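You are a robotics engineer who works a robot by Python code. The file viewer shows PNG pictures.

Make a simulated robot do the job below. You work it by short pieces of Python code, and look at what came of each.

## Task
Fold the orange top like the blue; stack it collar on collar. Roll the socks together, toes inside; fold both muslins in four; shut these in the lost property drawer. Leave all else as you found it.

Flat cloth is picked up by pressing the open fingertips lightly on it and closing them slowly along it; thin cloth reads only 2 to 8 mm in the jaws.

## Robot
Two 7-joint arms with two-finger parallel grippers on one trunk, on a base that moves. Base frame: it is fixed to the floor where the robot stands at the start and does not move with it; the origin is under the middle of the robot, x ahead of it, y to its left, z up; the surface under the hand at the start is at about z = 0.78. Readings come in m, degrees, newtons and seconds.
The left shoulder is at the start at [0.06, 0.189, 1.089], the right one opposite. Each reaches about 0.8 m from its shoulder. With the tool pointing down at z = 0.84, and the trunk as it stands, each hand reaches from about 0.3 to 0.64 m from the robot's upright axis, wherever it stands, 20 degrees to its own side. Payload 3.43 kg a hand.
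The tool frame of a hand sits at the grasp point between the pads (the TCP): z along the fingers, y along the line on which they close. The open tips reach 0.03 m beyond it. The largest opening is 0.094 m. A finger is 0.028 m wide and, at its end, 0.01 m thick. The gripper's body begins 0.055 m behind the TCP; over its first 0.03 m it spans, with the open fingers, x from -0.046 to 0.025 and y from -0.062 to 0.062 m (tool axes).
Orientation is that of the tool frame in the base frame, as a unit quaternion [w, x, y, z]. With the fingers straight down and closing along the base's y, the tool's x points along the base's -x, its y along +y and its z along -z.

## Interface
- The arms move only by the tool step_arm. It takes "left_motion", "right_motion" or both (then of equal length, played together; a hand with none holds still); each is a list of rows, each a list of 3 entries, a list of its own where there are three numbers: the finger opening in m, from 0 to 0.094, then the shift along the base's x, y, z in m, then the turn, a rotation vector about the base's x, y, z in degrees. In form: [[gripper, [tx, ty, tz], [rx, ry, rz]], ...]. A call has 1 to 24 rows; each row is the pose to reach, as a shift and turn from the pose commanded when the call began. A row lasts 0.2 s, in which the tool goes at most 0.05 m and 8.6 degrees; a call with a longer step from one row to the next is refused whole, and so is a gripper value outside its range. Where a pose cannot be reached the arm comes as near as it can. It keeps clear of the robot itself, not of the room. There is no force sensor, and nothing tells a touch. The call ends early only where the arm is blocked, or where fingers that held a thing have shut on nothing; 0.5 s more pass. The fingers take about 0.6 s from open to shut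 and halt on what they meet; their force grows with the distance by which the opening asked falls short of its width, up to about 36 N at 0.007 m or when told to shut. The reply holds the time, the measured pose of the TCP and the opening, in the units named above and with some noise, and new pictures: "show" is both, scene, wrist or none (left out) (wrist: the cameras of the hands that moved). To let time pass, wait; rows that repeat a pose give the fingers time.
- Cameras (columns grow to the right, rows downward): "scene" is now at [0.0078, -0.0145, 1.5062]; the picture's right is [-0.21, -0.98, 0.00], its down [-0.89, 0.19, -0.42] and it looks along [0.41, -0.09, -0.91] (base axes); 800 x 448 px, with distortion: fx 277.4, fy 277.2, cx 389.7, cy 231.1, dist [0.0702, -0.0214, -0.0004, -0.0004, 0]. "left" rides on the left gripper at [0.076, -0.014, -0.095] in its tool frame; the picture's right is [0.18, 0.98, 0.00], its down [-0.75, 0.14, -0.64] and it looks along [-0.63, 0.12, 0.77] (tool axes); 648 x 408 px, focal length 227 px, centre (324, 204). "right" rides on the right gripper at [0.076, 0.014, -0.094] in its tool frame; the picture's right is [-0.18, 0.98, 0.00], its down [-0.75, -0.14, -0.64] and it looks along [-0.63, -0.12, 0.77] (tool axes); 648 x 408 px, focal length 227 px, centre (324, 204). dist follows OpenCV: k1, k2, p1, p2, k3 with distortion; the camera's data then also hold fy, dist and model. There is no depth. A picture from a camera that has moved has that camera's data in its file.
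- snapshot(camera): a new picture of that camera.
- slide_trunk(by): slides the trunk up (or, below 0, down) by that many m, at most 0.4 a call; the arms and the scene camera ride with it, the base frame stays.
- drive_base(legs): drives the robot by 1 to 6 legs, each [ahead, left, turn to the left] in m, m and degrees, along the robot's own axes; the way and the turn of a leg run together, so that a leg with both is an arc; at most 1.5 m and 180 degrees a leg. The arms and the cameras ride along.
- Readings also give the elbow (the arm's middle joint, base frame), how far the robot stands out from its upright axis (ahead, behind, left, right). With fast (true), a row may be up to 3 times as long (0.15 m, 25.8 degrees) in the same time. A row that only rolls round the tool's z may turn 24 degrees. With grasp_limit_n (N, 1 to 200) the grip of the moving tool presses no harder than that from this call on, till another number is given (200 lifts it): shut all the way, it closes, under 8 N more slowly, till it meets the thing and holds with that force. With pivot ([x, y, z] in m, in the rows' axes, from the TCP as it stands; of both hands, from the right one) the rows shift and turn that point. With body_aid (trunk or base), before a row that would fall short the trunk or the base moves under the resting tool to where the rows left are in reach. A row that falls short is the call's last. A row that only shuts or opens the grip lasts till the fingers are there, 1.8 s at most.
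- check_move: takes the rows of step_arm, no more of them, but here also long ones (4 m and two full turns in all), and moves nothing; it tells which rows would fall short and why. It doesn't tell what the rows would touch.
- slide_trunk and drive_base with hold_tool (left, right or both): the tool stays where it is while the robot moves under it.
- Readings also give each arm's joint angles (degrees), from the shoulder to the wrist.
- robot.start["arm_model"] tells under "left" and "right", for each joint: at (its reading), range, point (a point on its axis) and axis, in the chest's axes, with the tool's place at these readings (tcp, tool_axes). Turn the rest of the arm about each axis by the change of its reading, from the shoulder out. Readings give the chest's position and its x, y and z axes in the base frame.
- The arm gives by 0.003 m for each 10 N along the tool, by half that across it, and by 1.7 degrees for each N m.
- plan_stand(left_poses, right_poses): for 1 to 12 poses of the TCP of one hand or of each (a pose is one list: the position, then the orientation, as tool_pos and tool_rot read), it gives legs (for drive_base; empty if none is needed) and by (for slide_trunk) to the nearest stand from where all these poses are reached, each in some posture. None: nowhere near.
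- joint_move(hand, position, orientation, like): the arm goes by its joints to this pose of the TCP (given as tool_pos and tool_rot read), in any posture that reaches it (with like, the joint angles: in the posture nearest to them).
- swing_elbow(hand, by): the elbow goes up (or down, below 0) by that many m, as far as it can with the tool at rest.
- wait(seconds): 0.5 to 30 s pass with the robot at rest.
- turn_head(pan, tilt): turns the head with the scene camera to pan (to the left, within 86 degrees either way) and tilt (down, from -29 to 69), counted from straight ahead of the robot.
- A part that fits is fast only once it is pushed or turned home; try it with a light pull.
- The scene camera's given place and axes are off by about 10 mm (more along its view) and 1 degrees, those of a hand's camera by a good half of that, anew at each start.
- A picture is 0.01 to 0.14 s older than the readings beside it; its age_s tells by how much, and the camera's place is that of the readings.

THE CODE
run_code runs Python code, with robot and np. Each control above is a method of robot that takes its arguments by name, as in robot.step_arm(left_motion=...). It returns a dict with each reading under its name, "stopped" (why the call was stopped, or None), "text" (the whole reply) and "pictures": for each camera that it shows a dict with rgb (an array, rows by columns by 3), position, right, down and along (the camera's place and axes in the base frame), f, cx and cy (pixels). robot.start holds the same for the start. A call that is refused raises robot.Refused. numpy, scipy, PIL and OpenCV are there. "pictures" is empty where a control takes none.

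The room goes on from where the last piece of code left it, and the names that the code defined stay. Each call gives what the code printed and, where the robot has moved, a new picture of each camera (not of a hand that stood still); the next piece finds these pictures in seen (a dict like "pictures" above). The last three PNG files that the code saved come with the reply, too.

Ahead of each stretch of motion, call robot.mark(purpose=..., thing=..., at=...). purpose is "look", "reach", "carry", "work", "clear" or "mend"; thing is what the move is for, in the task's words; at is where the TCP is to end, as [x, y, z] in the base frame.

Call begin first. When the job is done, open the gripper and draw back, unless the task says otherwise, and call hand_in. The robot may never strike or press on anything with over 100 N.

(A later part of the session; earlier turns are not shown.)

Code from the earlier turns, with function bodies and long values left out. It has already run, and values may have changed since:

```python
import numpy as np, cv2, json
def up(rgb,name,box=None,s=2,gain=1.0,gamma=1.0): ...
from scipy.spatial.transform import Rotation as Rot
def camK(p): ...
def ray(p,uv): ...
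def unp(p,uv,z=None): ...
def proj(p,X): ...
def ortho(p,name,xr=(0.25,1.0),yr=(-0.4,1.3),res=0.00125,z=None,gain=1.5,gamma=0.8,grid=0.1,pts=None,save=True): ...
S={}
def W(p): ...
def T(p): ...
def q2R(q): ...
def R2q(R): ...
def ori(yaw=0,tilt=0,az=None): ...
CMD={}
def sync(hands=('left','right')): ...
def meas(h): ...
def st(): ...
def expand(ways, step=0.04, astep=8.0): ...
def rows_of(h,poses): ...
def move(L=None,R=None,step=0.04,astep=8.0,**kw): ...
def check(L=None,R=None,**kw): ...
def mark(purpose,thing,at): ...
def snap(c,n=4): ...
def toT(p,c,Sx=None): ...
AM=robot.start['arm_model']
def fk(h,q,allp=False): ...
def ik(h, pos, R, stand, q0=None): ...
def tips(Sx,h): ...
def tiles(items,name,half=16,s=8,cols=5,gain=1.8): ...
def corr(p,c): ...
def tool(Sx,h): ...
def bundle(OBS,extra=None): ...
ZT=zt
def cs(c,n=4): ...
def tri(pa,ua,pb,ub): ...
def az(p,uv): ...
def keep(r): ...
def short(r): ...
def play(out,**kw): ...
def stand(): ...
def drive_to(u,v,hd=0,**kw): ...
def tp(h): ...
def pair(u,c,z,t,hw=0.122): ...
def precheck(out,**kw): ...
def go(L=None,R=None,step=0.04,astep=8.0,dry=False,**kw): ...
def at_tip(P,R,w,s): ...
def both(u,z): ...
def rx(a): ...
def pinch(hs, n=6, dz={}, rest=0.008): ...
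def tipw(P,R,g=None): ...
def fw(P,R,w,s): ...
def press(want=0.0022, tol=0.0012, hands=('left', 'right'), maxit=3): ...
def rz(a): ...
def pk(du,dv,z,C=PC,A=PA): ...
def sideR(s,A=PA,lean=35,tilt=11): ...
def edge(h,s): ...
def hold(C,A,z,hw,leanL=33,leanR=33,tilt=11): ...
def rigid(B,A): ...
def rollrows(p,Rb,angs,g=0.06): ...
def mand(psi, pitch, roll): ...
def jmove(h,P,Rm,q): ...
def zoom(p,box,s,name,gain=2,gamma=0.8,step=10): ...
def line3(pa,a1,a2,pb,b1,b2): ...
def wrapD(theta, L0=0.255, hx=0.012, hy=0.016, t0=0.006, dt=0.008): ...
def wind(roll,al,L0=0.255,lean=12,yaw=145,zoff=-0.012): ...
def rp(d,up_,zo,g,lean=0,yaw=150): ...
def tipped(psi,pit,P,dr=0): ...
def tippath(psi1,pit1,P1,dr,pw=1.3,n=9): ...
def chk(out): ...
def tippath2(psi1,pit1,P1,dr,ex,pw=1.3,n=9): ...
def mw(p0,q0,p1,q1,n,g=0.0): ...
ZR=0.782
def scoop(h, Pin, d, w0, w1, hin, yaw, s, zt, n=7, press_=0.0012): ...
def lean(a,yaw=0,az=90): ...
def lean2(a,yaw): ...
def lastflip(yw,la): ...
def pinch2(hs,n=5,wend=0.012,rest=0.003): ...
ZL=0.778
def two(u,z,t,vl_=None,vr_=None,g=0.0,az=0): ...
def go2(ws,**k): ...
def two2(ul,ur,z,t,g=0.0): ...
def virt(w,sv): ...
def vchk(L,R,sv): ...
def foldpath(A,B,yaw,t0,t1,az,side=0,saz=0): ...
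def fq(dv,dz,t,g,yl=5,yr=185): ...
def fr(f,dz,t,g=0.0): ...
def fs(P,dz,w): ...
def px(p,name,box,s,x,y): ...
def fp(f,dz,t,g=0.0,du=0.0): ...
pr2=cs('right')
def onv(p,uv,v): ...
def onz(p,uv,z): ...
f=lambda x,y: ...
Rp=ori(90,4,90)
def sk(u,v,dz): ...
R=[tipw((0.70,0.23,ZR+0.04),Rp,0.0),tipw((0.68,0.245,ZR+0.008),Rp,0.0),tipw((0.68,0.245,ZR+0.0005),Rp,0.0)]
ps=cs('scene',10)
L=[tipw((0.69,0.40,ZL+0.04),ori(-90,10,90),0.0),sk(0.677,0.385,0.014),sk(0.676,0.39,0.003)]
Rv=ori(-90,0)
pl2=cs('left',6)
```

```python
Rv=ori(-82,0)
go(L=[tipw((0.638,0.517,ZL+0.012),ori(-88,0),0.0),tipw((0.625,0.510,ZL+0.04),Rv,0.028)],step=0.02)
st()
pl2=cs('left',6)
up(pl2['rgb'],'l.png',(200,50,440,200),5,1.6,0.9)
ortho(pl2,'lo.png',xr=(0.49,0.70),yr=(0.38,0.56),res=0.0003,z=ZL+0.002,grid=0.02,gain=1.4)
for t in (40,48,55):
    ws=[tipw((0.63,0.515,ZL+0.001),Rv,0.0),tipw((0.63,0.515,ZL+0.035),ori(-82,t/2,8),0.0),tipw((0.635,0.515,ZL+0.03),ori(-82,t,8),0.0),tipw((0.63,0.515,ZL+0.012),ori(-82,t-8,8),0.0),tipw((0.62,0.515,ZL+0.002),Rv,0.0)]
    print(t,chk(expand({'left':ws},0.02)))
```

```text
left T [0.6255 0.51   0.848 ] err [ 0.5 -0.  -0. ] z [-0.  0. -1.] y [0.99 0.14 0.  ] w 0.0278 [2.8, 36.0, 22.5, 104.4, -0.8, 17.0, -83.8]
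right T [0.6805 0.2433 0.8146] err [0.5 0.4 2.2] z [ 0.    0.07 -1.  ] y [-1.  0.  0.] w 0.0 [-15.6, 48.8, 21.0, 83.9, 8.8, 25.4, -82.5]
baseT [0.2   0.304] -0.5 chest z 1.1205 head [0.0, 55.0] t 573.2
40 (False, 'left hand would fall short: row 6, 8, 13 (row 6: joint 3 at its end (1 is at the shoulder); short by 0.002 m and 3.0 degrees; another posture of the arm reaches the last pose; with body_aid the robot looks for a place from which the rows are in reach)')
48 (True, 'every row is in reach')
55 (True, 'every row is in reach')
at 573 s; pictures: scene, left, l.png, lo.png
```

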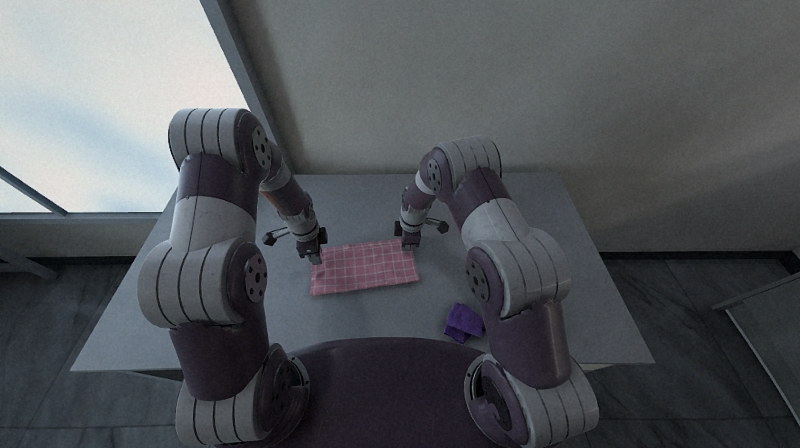

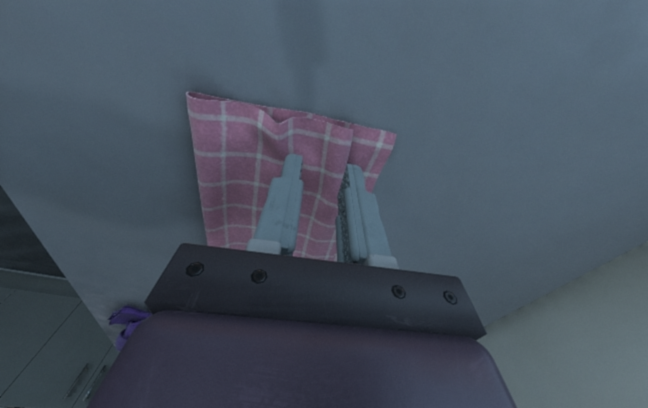

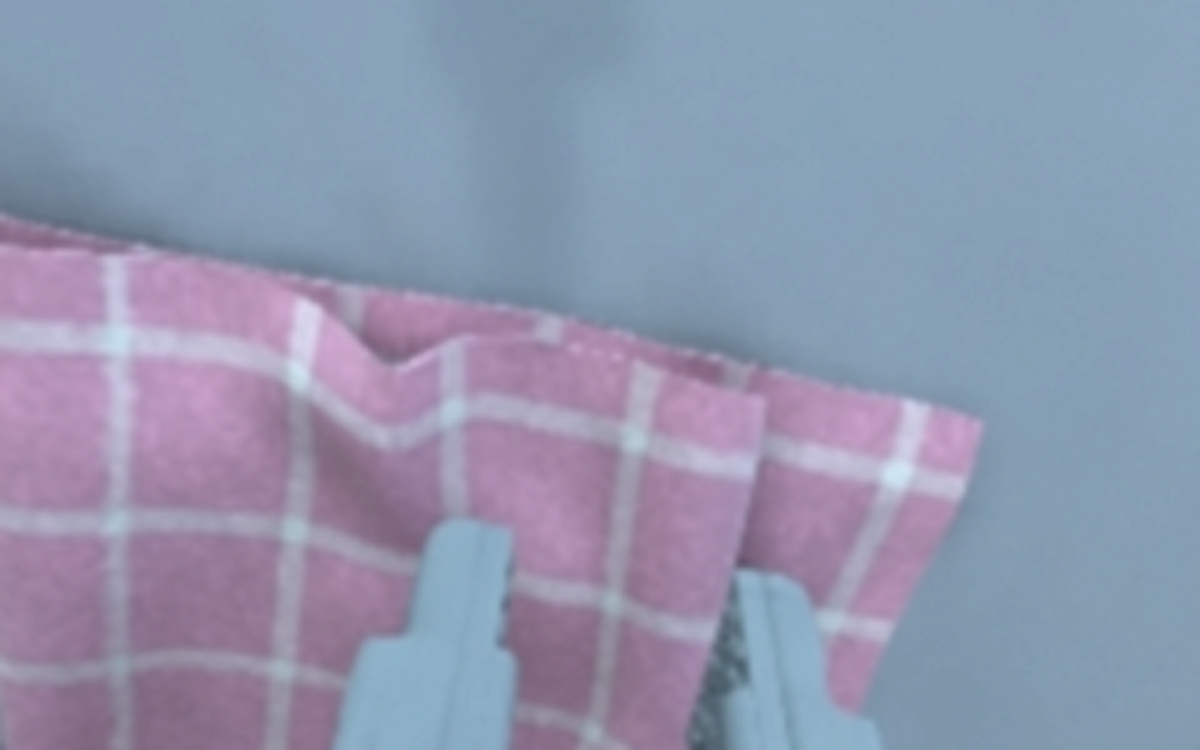

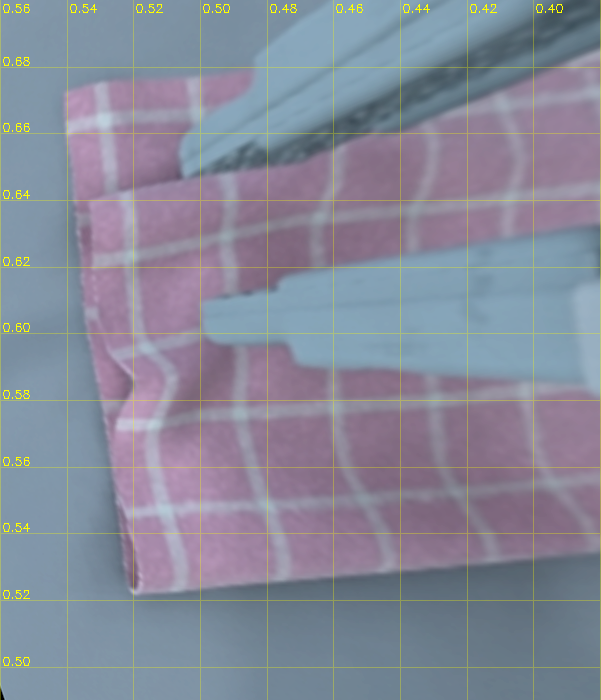

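```python
Rv=ori(-80,0)
go(L=[tipw((0.615,0.514,ZL+0.015),Rv,0.028),tipw((0.615,0.514,ZL+0.0003),Rv,0.028)],step=0.025)
press(0.0018,0.0012,hands=('left',))
pinch2({'left':1},6)
print(S['left_width'],meas('left'))
ws=[tipw((0.625,0.516,ZL+0.015),ori(-80,6,10),0.0),tipw((0.622,0.516,ZL+0.03),ori(-80,28,10),0.0),tipw((0.622,0.516,ZL+0.032),ori(-80,54,10),0.0)]
go(L=ws,step=0.015)
st()
pl2=cs('left',6)
up(pl2['rgb'],'l.png',(220,70,420,210),6,1.6,0.9)
```

```text
press {'left': (np.float64(0.8099), np.float64(1.6))}
0.0024 [0.62725923 0.51563055 0.8101    ]
CHECK(9 rows): left hand would fall short: row 5, 8, 9 (row 5: joint 3 at its end (1 is at the shoulder); short by 0.005 m and 6.0 degrees; another posture of the arm reaches the last pose; with body_aid the robot looks for a place from which the rows are in reach)
Traceback (most recent call last):
  File "code199", line 7, in <module>
    go(L=ws,step=0.015)
    ~~^^^^^^^^^^^^^^^^^
  File "code23", line 16, in go
    if not ok: raise RuntimeError('not run')
               ^^^^^^^^^^^^^^^^^^^^^^^^^^^^^
RuntimeError: not run
at 576 s; pictures: scene, left
```

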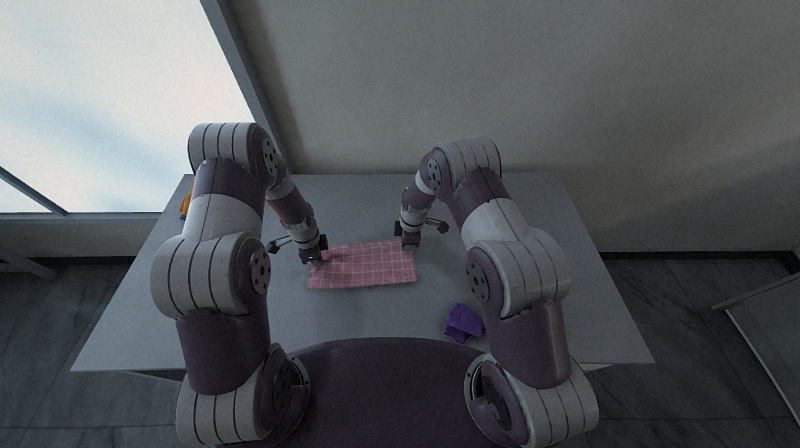

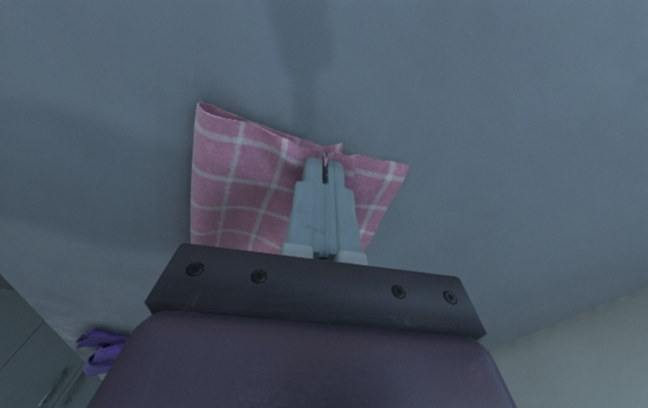

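```python
pl2=cs('left',6)
up(pl2['rgb'],'l.png',(240,100,420,210),7,1.6,0.9)
print(S['left_joint angles'],AM['left']['range'])
for az in (10,0,-10,-20,20,30):
  for t in (45,54):
    ws=[tipw((0.625,0.516,ZL+0.015),ori(-80,6,az),0.0),tipw((0.622,0.516,ZL+0.03),ori(-80,28,az),0.0),tipw((0.622,0.516,ZL+0.032),ori(-80,t,az),0.0),
        tipw((0.618,0.516,ZL+0.014),ori(-80,t-8,az),0.0),tipw((0.614,0.516,ZL+0.006),ori(-80,20,az),0.0),tipw((0.612,0.516,ZL+0.003),ori(-80,0,az),0.0)]
    ok,tx=chk(expand({'left':ws},0.015)); print(az,t,ok,tx[:120])
```

```text
[3.8, 42.1, 24.1, 100.4, -0.3, 13.4, -83.1] [[-129.0, 129.0], [-18.0, 155.0], [-26.0, 95.0], [2.0, 147.0], [-164.0, 164.0], [-115.0, 55.0], [-172.0, 172.0]]
10 45 False left hand would fall short: row 5, 8, 9, 16 (row 5: joint 3 at its end (1 is at the shoulder); short by 0.005 m and 6.0 
10 54 False left hand would fall short: row 5, 8, 9, 10, 11, 17 (row 5: joint 3 at its end (1 is at the shoulder); short by 0.005 m 
0 45 True every row is in reach
0 54 True every row is in reach
-10 45 False left hand would fall short: row 5, 6, 7, 8, 9, 10, 11, 12, 16 (row 5: joint 3, 7 at its end (1 is at the shoulder); shor
-10 54 False left hand would fall short: row 5, 6, 7, 8, 9, 10, 11, 12, 13, 17 (row 5: joint 3, 7 at its end (1 is at the shoulder); 
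-20 45 False left hand would fall short: row 5, 6, 7, 8, 9, 10, 11, 12, 16 (row 5: joint 3, 7 at its end (1 is at the shoulder); shor
-20 54 False left hand would fall short: row 5, 6, 7, 8, 9, 10, 11, 12, 13, 17 (row 5: joint 3, 7 at its end (1 is at the shoulder); 
20 45 False left hand would fall short: row 16 (row 16: the arm can't take that pose from this posture; short by 0.002 m and 5.0 deg
20 54 False left hand would fall short: row 17 (row 17: the arm can't take that pose from this posture; short by 0.002 m and 5.0 deg
30 45 False left hand would fall short: row 16 (row 16: the arm can't take that pose from this posture; short by 0.002 m and 5.0 deg
30 54 False left hand would fall short: row 17 (row 17: the arm can't take that pose from this posture; short by 0.002 m and 5.0 deg
at 576 s; pictures: scene, l.png
```

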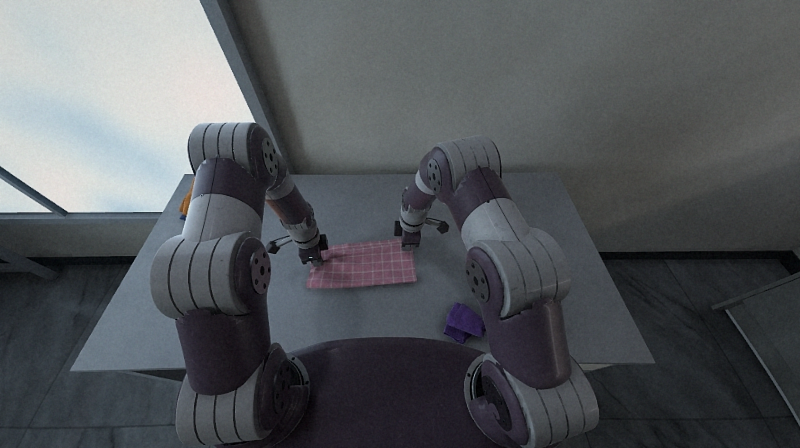

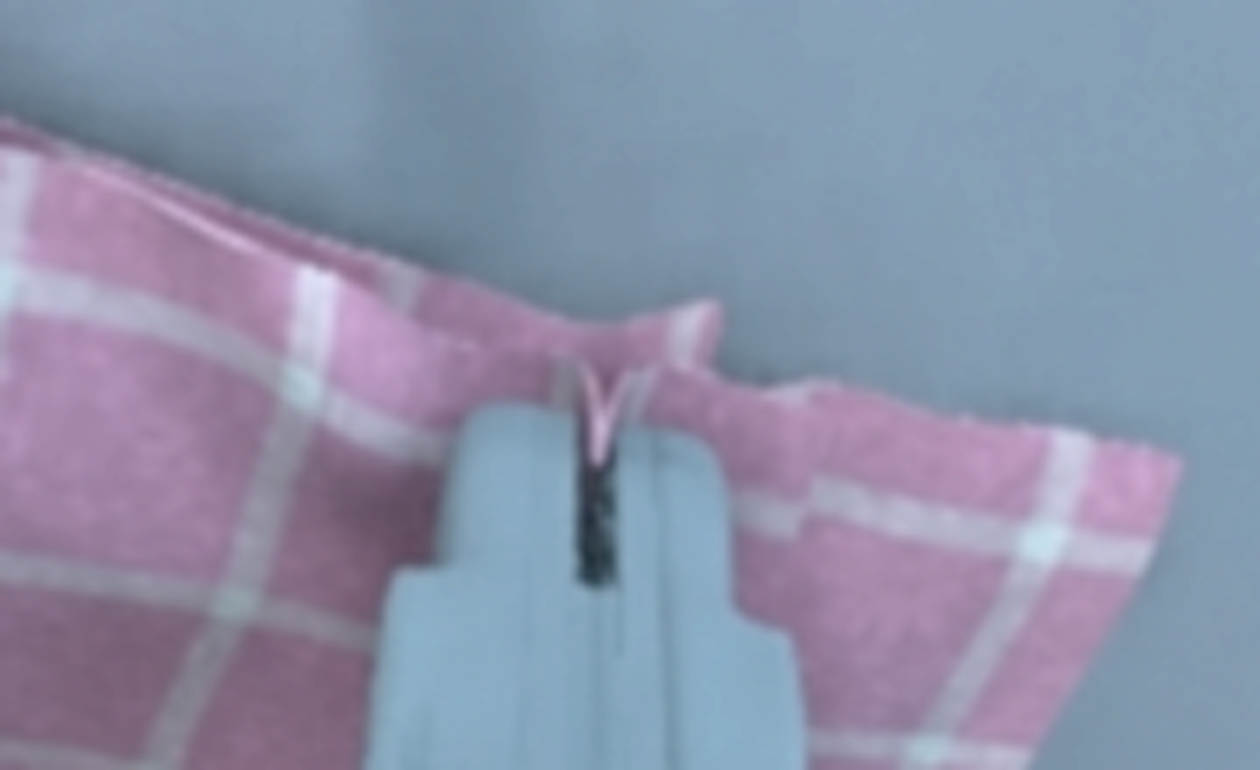

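```python
ws=[tipw((0.625,0.516,ZL+0.015),ori(-80,6,0),0.0),tipw((0.622,0.516,ZL+0.03),ori(-80,28,0),0.0),tipw((0.622,0.516,ZL+0.032),ori(-80,54,0),0.0)]
go(L=ws,step=0.015)
st()
pl2=cs('left',6)
up(pl2['rgb'],'l.png',(220,70,420,210),6,1.6,0.9)
ps=cs('scene',8)
up(ps['rgb'],'s.png',(290,220,430,310),8,1.6,0.9)
```

```text
left T [0.5984 0.5155 0.8272] err [ 0.6 -0.5 -0.4] z [ 0.81 -0.01 -0.59] y [0.58 0.18 0.79] w 0.0024 [8.3, 33.9, 58.6, 111.3, -6.8, -77.3, -83.1]
right T [0.6805 0.2433 0.8146] err [0.5 0.4 2.2] z [ 0.    0.07 -1.  ] y [-1.  0.  0.] w 0.0 [-15.6, 48.9, 21.0, 83.9, 8.8, 25.4, -82.5]
baseT [0.2   0.304] -0.5 chest z 1.1203 head [0.0, 55.0] t 579.3
at 579 s; pictures: scene, left, l.png, s.png
```

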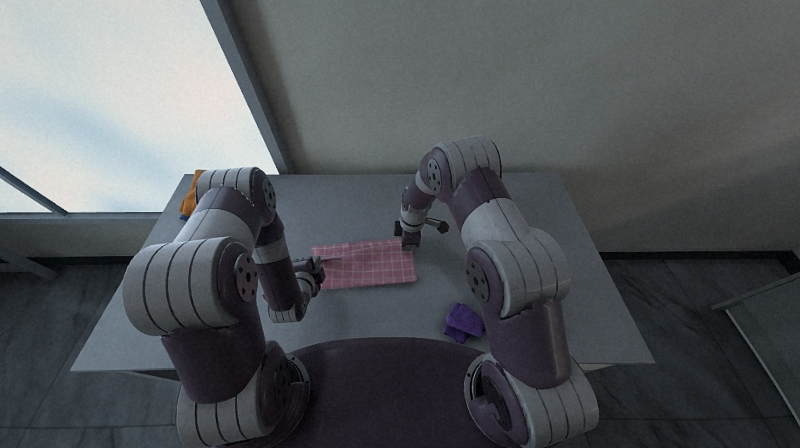

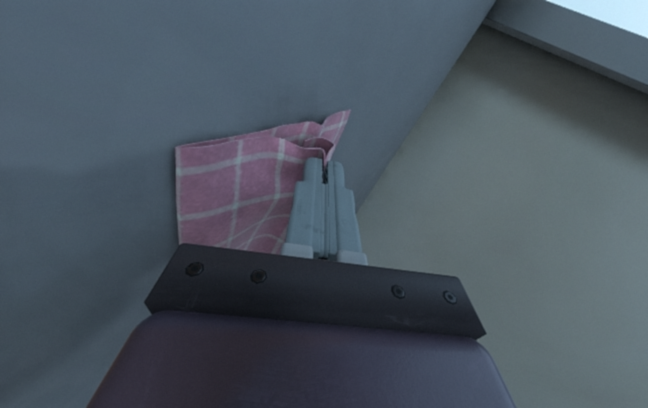

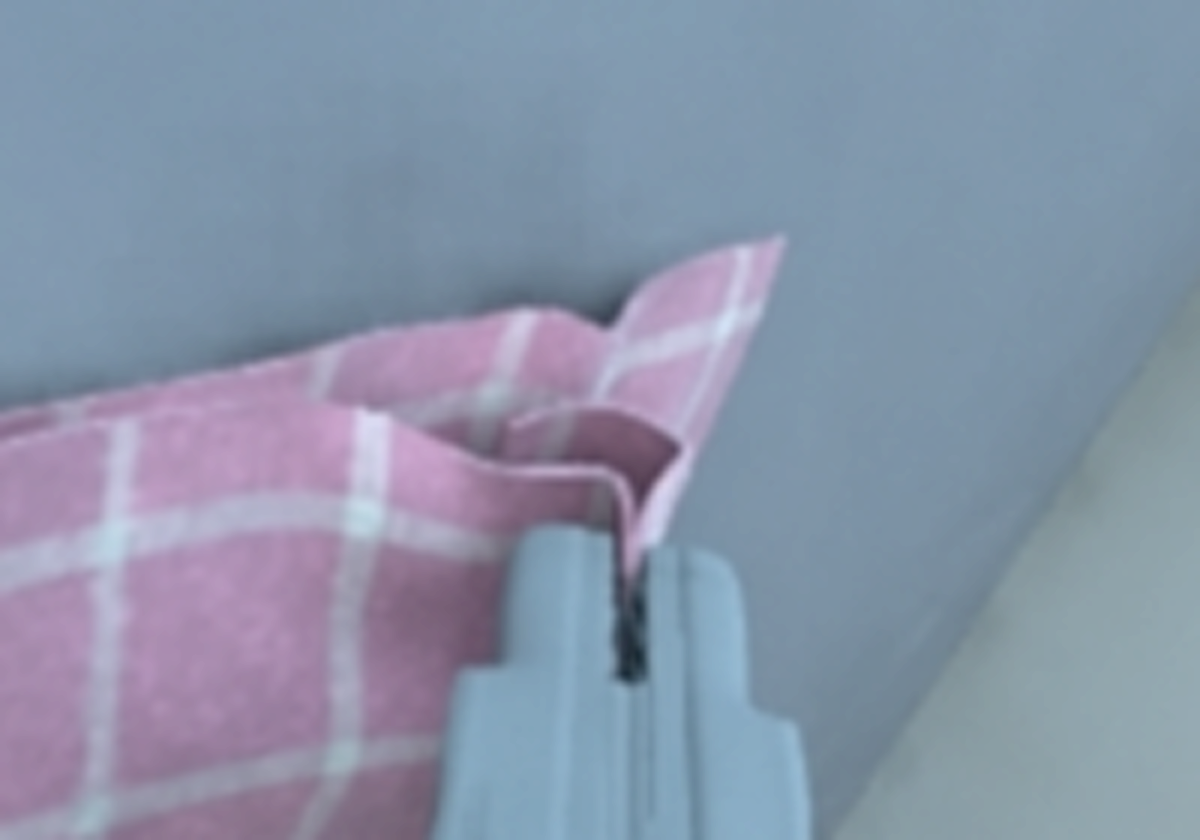

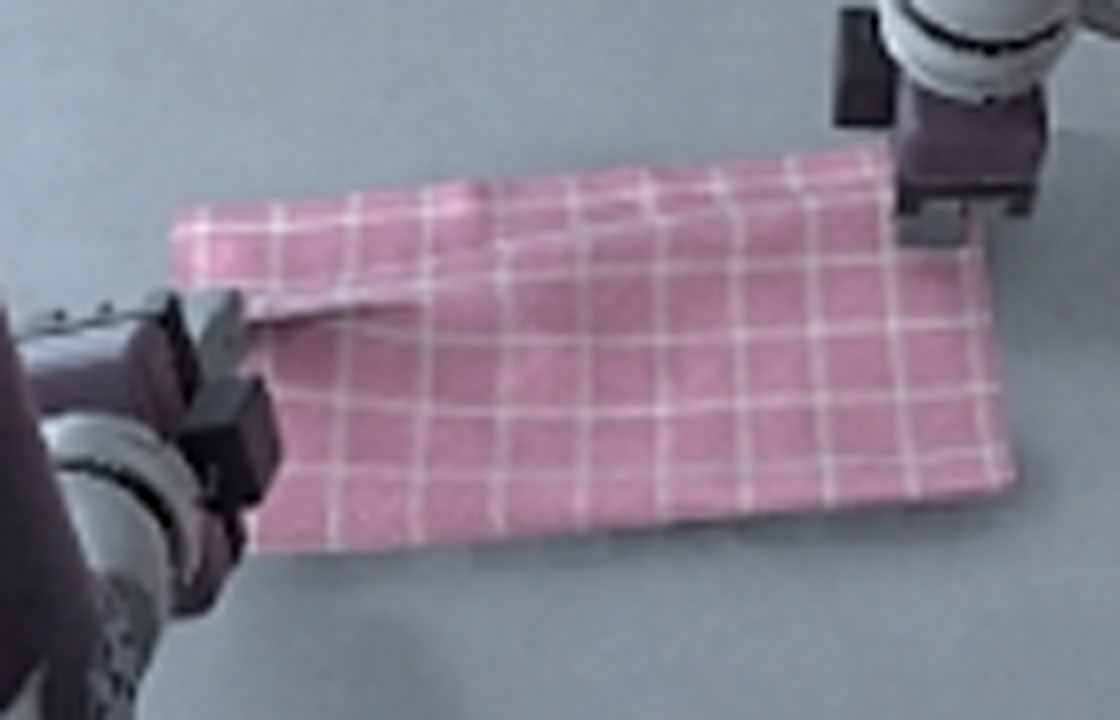

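```python
ws=[tipw((0.640,0.519,ZL+0.026),ori(-80,52,0),0.0),tipw((0.644,0.520,ZL+0.017),ori(-80,48,0),0.0),tipw((0.642,0.520,ZL+0.017),ori(-80,46,0),0.016),
    tipw((0.625,0.520,ZL+0.035),ori(-80,40,0),0.016),tipw((0.622,0.515,ZL+0.05),ori(-80,20,0),0.016),tipw((0.62,0.51,ZL+0.055),ori(-80,0,0),0.016)]
go(L=ws,step=0.015)
st()
pl2=cs('left',6)
up(pl2['rgb'],'l.png',(190,50,430,200),5,1.6,0.9)
ortho(pl2,'lo.png',xr=(0.49,0.72),yr=(0.38,0.58),res=0.0003,z=ZL+0.002,grid=0.02,gain=1.4)
ps=cs('scene',10)
ortho(ps,'so.png',xr=(0.49,0.76),yr=(0.2,0.58),res=0.00035,z=ZT+0.002,grid=0.05,gain=1.5)
```

```text
left T [0.6203 0.5093 0.8632] err [ 0.3 -0.7  0.2] z [-0.  0. -1.] y [ 0.98  0.18 -0.  ] w 0.0162 [2.8, 41.1, 7.3, 115.4, -0.4, 16.3, -82.0]
right T [0.6805 0.2433 0.8146] err [0.5 0.4 2.2] z [ 0.    0.07 -1.  ] y [-1.  0.  0.] w 0.0 [-15.6, 48.8, 21.0, 84.0, 8.8, 25.4, -82.5]
baseT [0.2   0.304] -0.5 chest z 1.1204 head [0.0, 55.0] t 582.3
at 582 s; pictures: scene, left, l.png, lo.png, so.png
```

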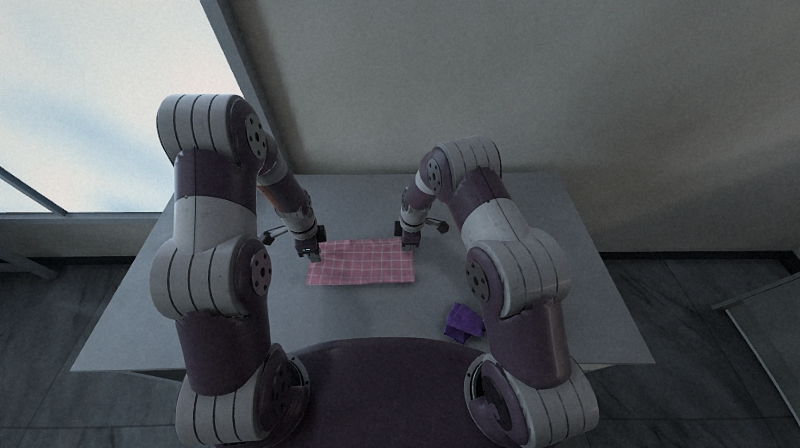

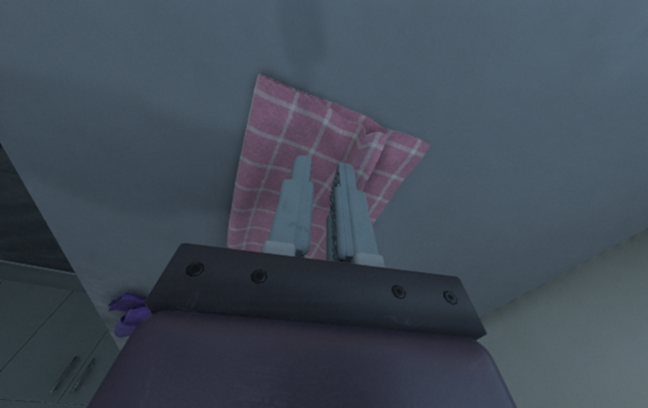

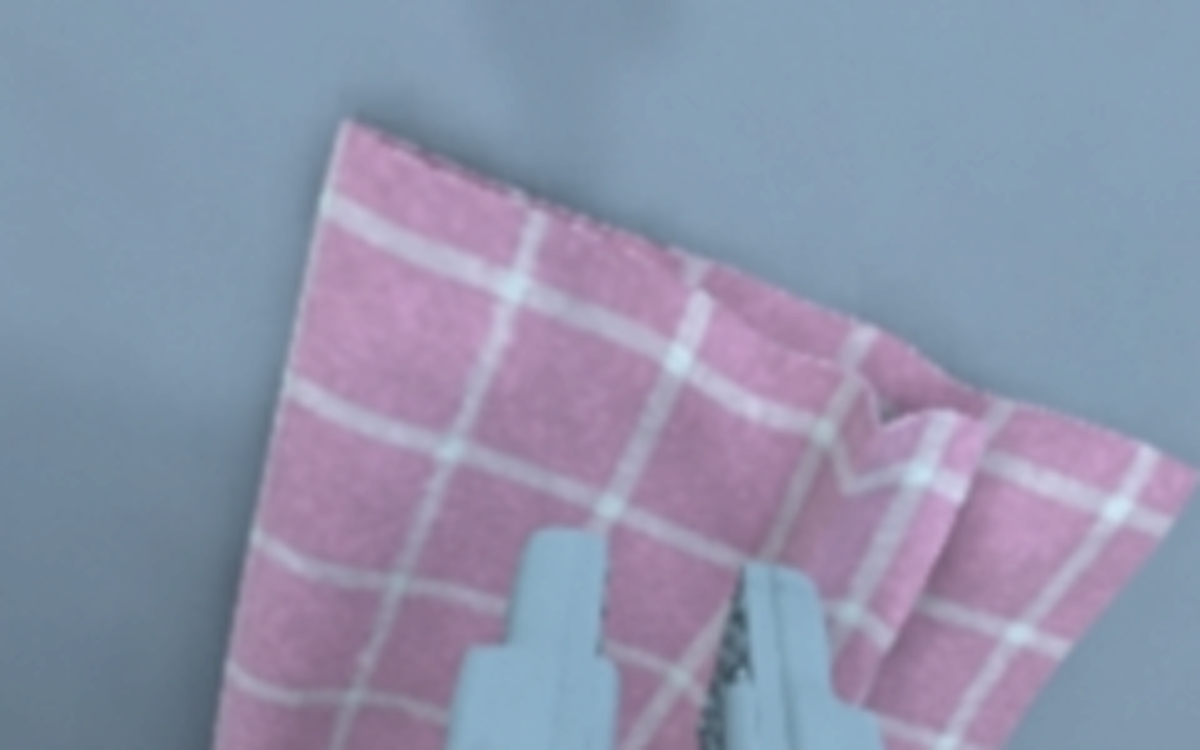

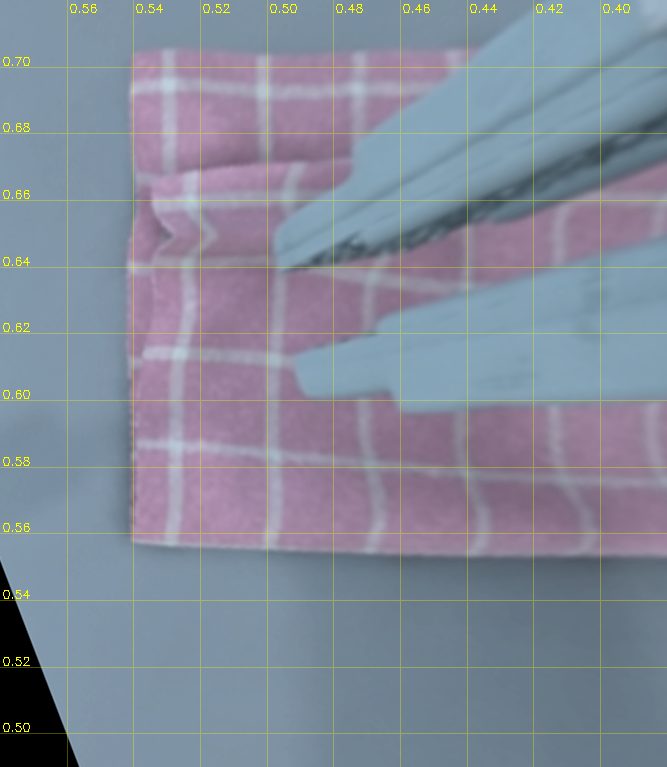

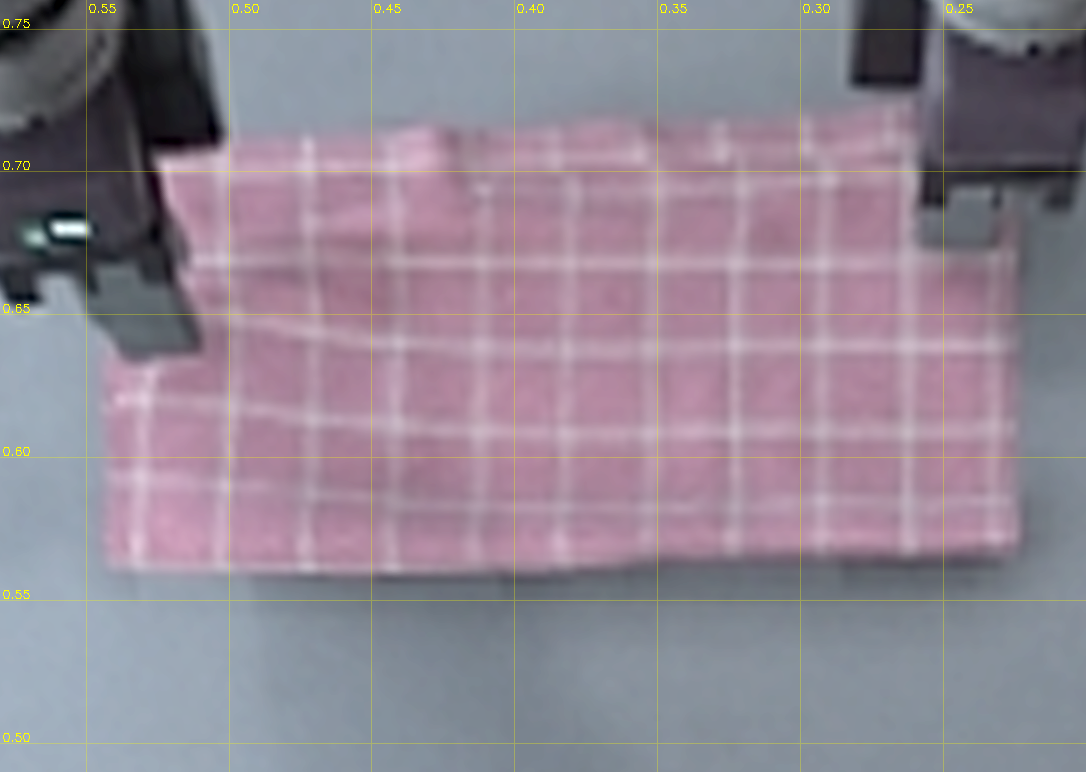

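```python
def RLo(t,s=0,yaw=-90): # left: lean t toward the robot (wrist far), s = tip toward +v
    return Rot.from_euler('x',s,degrees=True)*ori(yaw,t,180)
def RRo(t,s=0,yaw=0): return Rot.from_euler('x',s,degrees=True)*ori(yaw,t,0)
print(RLo(10,5).apply([0,0,1]),RRo(10,5).apply([0,0,1]))
F0=np.array([0.648,0.519]); F1=np.array([0.66,0.25]); N0=np.array([0.570,0.522]); N1=np.array([0.578,0.25])
for tl,tr,tl2,tr2 in [(20,0,10,12),(25,0,10,16),(30,0,12,20),(25,5,8,22)]:
    L=[tipw((*F0,ZL+0.005),RLo(0),0.0),tipw((*F0,ZL+0.012),RLo(tl),0.0),tipw((*F0,ZL+0.012),RLo(tl),0.0)]
    R=[tipw((0.58,0.33,ZR+0.05),ori(45,0),0.03),tipw((0.56,0.46,ZR+0.04),RRo(tr),0.03),tipw((*(N0+[0,0.01]),ZR),RRo(tr,-3),0.03)]
    for f,dz in [(0.2,0.07),(0.5,0.095),(0.8,0.06),(1,0.012),(1.15,0.008)]:
        L.append(tipw((*(F0+(F1-F0)*f),ZL+dz),RLo(tl+(tl2-tl)*min(f,1),0),0.0)); R.append(tipw((*(N0+(N1-N0)*f),ZR+dz),RRo(tr+(tr2-tr)*min(2*f,1),0),0.0))
    ok,tx=chk({'left':[list(x) for x in L],'right':[list(x) for x in R]})
    print(tl,tr,tl2,tr2,ok,' | '.join(x[:140] for x in tx.split('\n')))
```

```text
[-0.17364818  0.08583165 -0.98106026] [ 0.17364818  0.08583165 -0.98106026]
20 0 10 12 True every row is in reach
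25 0 10 16 False left hand would fall short: row 4, 5 (row 4: the arm would meet the other arm; short by 0.073 m and 2.0 degrees; no clear posture reaches th | right hand would fall short: row 3 (row 3: the arm would meet the other arm; short by 0.009 m and 0.0 degrees; another posture of the arm re
30 0 12 20 False left hand would fall short: row 2, 3, 4, 5, 6 (row 2: joint 6 at its end (1 is at the shoulder); short by 0.004 m and 6.0 degrees; no clear  | right hand would fall short: row 3 (row 3: the arm would meet the other arm; short by 0.011 m and 0.0 degrees; another posture of the arm re
25 5 8 22 False left hand would fall short: row 4, 5 (row 4: the arm would meet the other arm; short by 0.072 m and 2.0 degrees; no clear posture reaches th | right hand would fall short: row 3 (row 3: the arm would meet the other arm; short by 0.011 m and 0.0 degrees; another posture of the arm re
at 582 s; pictures: scene
```

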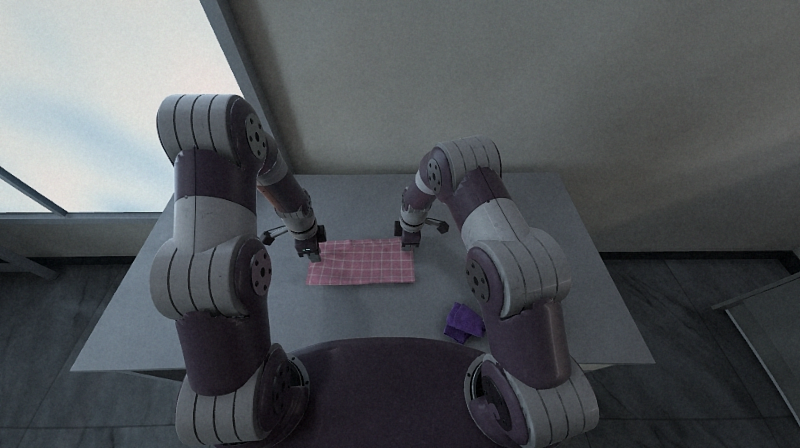

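```python
def test(tl,tr,tl2,tr2,un=0.568,yawR=0,yawL=-90,sl=0,sr=0):
    N0=np.array([un,0.522]); N1=np.array([un+0.008,0.25])
    L=[tipw((*F0,ZL+0.005),RLo(0,0,yawL),0.0),tipw((*F0,ZL+0.012),RLo(tl,sl,yawL),0.0),tipw((*F0,ZL+0.012),RLo(tl,sl,yawL),0.0),tipw((*F0,ZL+0.012),RLo(tl,sl,yawL),0.0)]
    R=[tipw((0.58,0.33,ZR+0.05),ori(45,0),0.03),tipw((0.55,0.44,ZR+0.04),RRo(tr,0,yawR),0.03),tipw((*(N0+[0,0.01]),ZR+0.025),RRo(tr,-2,yawR),0.03),tipw((*(N0+[0,0.01]),ZR),RRo(tr,-2,yawR),0.03)]
    for f,dz in [(0.03,0.03),(0.1,0.05),(0.2,0.07),(0.35,0.085),(0.5,0.095),(0.65,0.08),(0.8,0.06),(0.9,0.04),(1,0.012),(1.15,0.008)]:
        L.append(tipw((*(F0+(F1-F0)*f),ZL+dz),RLo(tl+(tl2-tl)*min(f,1),sl,yawL),0.0)); R.append(tipw((*(N0+(N1-N0)*f),ZR+dz),RRo(tr+(tr2-tr)*min(1.5*f,1),sr,yawR),0.0))
    return chk({'left':[list(x) for x in L],'right':[list(x) for x in R]})
for un in (0.568,0.578):
  for args in [(10,0,8,10),(15,0,10,10),(18,0,10,12),(20,0,12,10),(22,0,12,10),(15,5,10,14)]:
    ok,tx=test(*args,un=un); print(un,args,ok,' | '.join(x[:120] for x in tx.split('\n')))
```

```text
0.568 (10, 0, 8, 10) True every row is in reach
0.568 (15, 0, 10, 10) True every row is in reach
0.568 (18, 0, 10, 12) True every row is in reach
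0.568 (20, 0, 12, 10) True every row is in reach
0.568 (22, 0, 12, 10) True every row is in reach
0.568 (15, 5, 10, 14) True every row is in reach
0.578 (10, 0, 8, 10) True every row is in reach
0.578 (15, 0, 10, 10) True every row is in reach
0.578 (18, 0, 10, 12) True every row is in reach
0.578 (20, 0, 12, 10) True every row is in reach
0.578 (22, 0, 12, 10) True every row is in reach
0.578 (15, 5, 10, 14) True every row is in reach
at 582 s; pictures: scene
```

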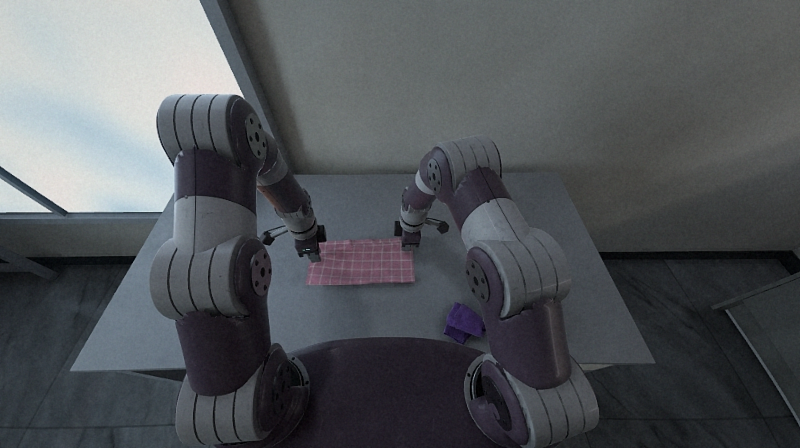

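```python
mark('reach','pink muslin',(0.648,0.519,0.813))
L=[tipw((0.632,0.513,ZL+0.05),ori(-84,0),0.022),tipw((0.647,0.519,ZL+0.025),ori(-90,0),0.028),tipw((0.648,0.519,ZL+0.0045),ori(-90,0),0.028)]
R=[tipw((0.68,0.245,ZR+0.025),ori(88,2,90),0.0),tipw((0.62,0.29,ZR+0.055),ori(45,0),0.02),tipw((0.58,0.33,ZR+0.055),ori(25,0),0.03)]
go(L=L,R=R,step=0.03)
pl2=cs('left',4)
up(pl2['rgb'],'l0.png',(240,100,420,210),6,1.6,0.9)
pinch2({'left':0},5)
st()
pl2=cs('left',6)
up(pl2['rgb'],'l.png',(240,100,420,210),6,1.6,0.9)
```

```text
left T [0.649  0.5187 0.812 ] err [ 1.  -0.3 -0.5] z [ 0.  0. -1.] y [1. 0. 0.] w 0.0032 [4.1, 51.5, 8.0, 105.3, -0.3, 15.1, -93.4]
right T [0.5801 0.3298 0.8664] err [ 0.1 -0.2 -0.6] z [ 0. -0. -1.] y [-0.42  0.91 -0.  ] w 0.03 [-34.6, 34.2, 23.7, 98.9, -0.7, 23.2, 9.8]
baseT [0.2   0.304] -0.5 chest z 1.1203 head [0.0, 55.0] t 592.3
at 592 s; pictures: scene, right, left, l0.png, l.png
```

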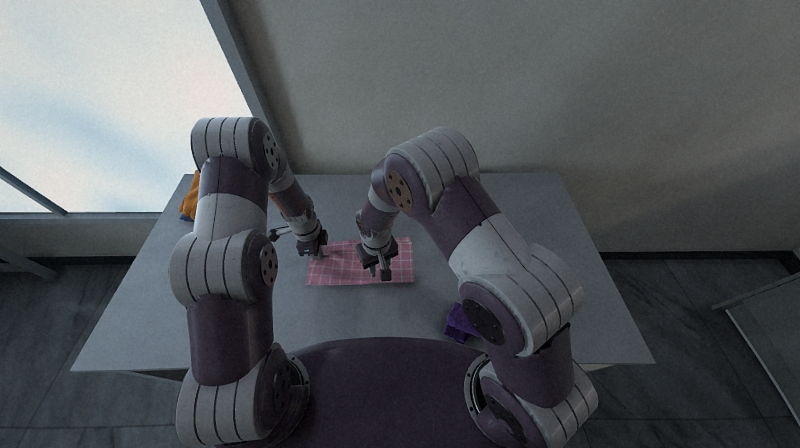

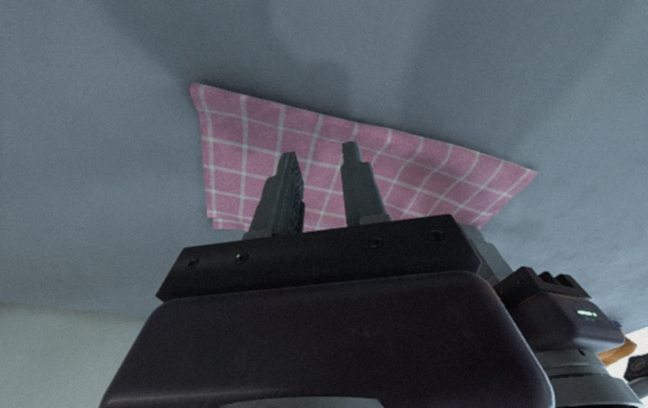

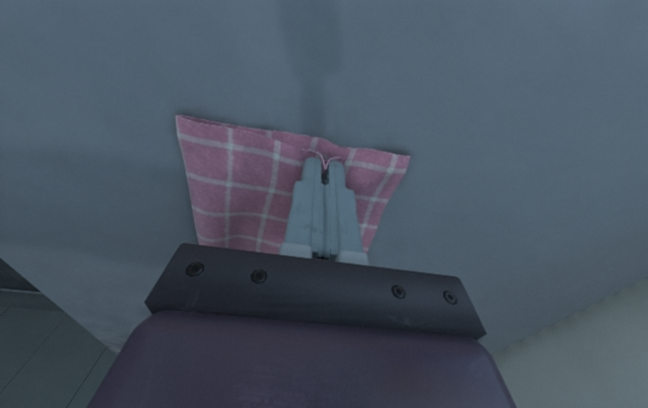

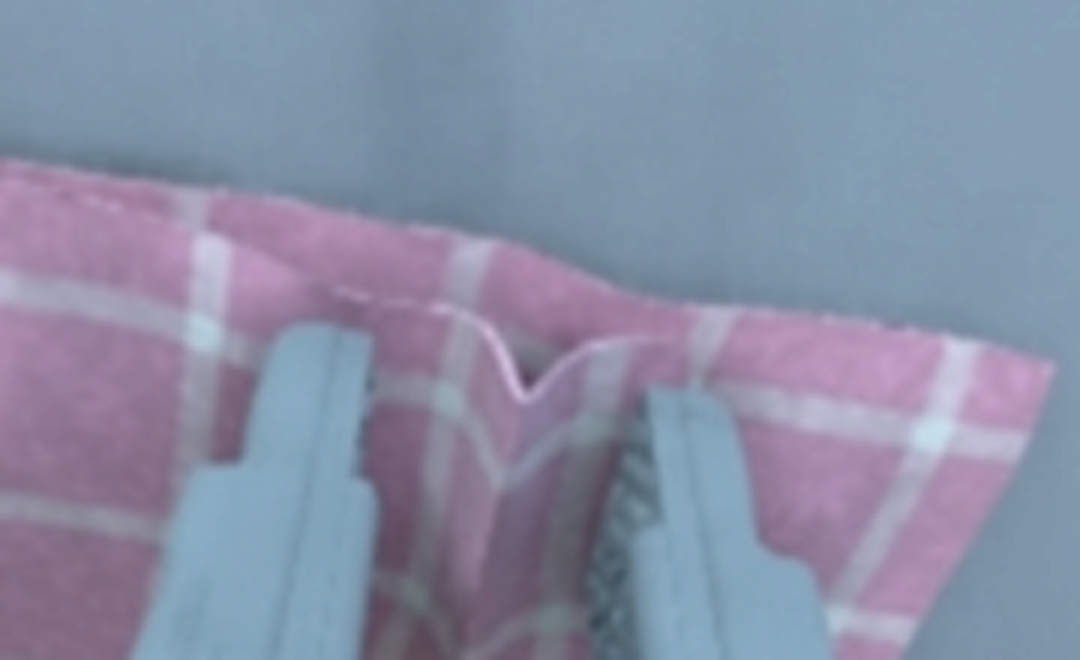

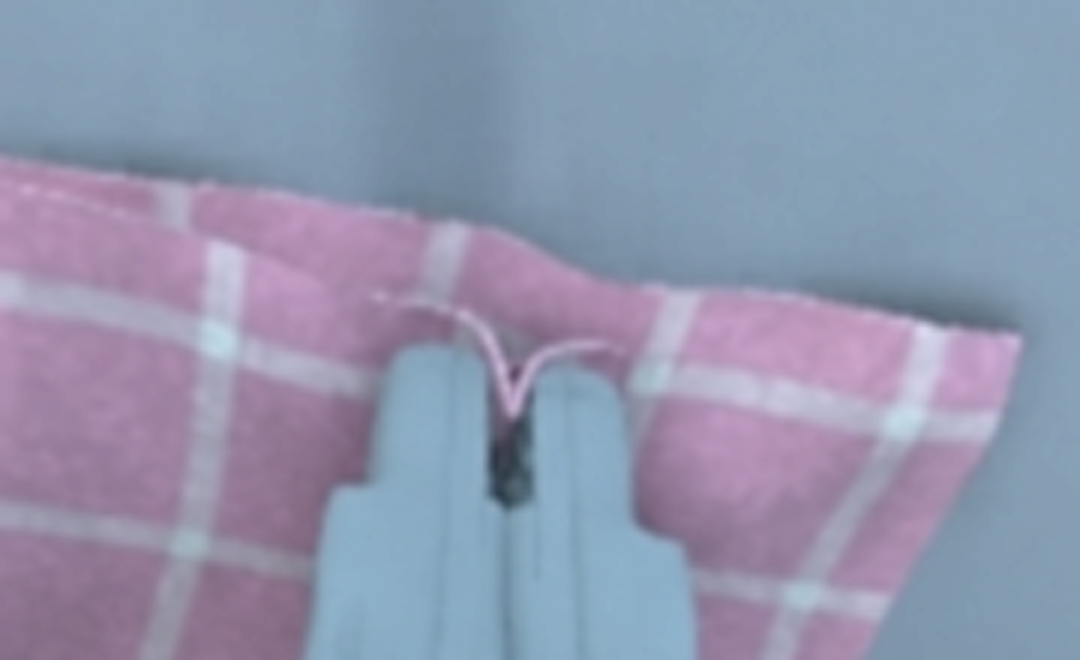

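```python
mark('reach','pink muslin',(0.569,0.532,0.812))
L=[tipw((0.650,0.519,ZL+0.012),RLo(12),0.0),tipw((0.652,0.519,ZL+0.016),RLo(21),0.0),tipw((0.652,0.519,ZL+0.016),RLo(21),0.0)]
R=[tipw((0.56,0.39,ZR+0.045),ori(10,2,0),0.03),tipw((0.555,0.47,ZR+0.035),RRo(3),0.028),tipw((0.565,0.532,ZR+0.022),RRo(3,-2),0.028)]
go(L=L,R=R,step=0.03)
st()
pl2=cs('left',6); pr2=cs('right',6)
up(pl2['rgb'],'l.png',(140,70,440,250),4,1.6,0.9)
ortho(pr2,'ro.png',xr=(0.52,0.70),yr=(0.42,0.58),res=0.0003,z=ZR+0.002,grid=0.02,gain=1.4)
```

```text
STOPPED: stopped in row 9 (left hand): the arm was blocked (arm near the other arm); the commanded pose is now the measured one
NOTE stopped in row 9 (left hand) : the arm was blocked (arm near the other arm); the commanded pose is now the measured one
Traceback (most recent call last):
  File "code206", line 4, in <module>
    go(L=L,R=R,step=0.03)
    ~~^^^^^^^^^^^^^^^^^^^
  File "code23", line 17, in go
    return play(out,**kw)
  File "code15", line 18, in play
    sync(out.keys()); raise RuntimeError('call ended short')
                      ^^^^^^^^^^^^^^^^^^^^^^^^^^^^^^^^^^^^^^
RuntimeError: call ended short
at 596 s; pictures: scene, right, left
```

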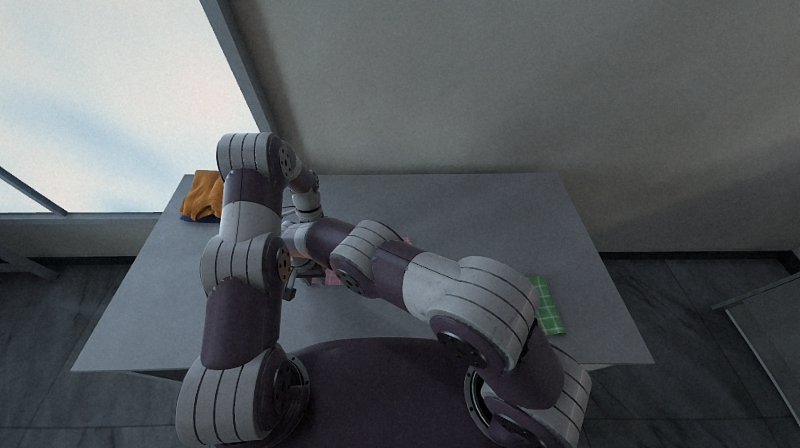

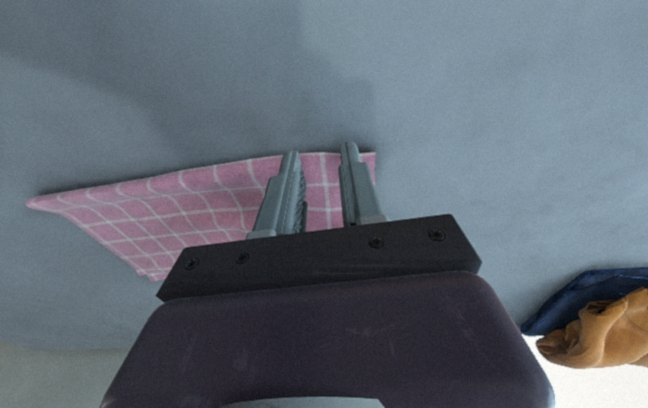

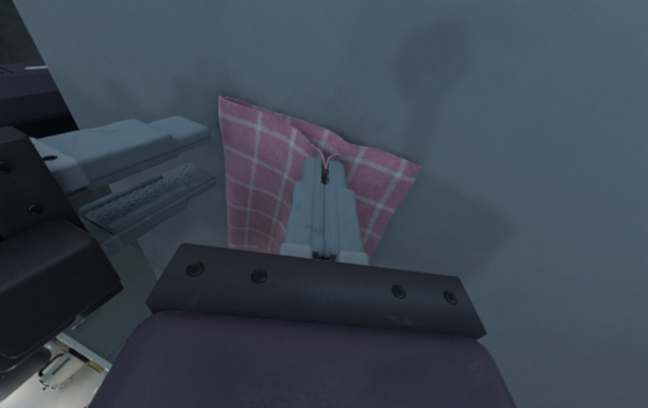

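```python
st(); print(T(S['left_elbow']),T(S['right_elbow']))
for h in ('left','right'):
    p,R_,g=CMD[h]; print(h,'tip',p+R_.apply([0,0,0.03]),'wrist',p+R_.apply([0,0,-0.23]))
pr2=cs('right',6)
ortho(pr2,'ro.png',xr=(0.52,0.70),yr=(0.42,0.58),res=0.0003,z=ZR+0.002,grid=0.02,gain=1.4)
ps=cs('scene',4)
up(ps['rgb'],'s.png',(180,110,440,320),4,1.6,0.9)
```

```text
left T [0.6631 0.5187 0.8219] err [0. 0. 0.] z [-0.36 -0.   -0.93] y [ 0.93 -0.   -0.36] w 0.0032 [3.5, 69.6, -10.6, 90.4, -1.2, 51.5, -92.2]
right T [0.5589 0.5075 0.8384] err [0. 0. 0.] z [ 0.05 -0.02 -1.  ] y [-0.    1.   -0.02] w 0.027 [-54.7, 41.5, 52.8, 36.4, -4.1, 48.8, 57.0]
baseT [0.2   0.303] -0.5 chest z 1.1218 head [0.0, 55.0] t 595.6
[0.56717705 0.50928617 1.2299    ] [0.41470226 0.32697959 1.1949    ]
left tip [0.65236113 0.51857211 0.79389964] wrist [0.74569123 0.51950721 1.03656941]
right tip [0.56030626 0.5067806  0.80844187] wrist [0.548079   0.5130292  1.06807902]
at 596 s; pictures: ro.png, s.png
```

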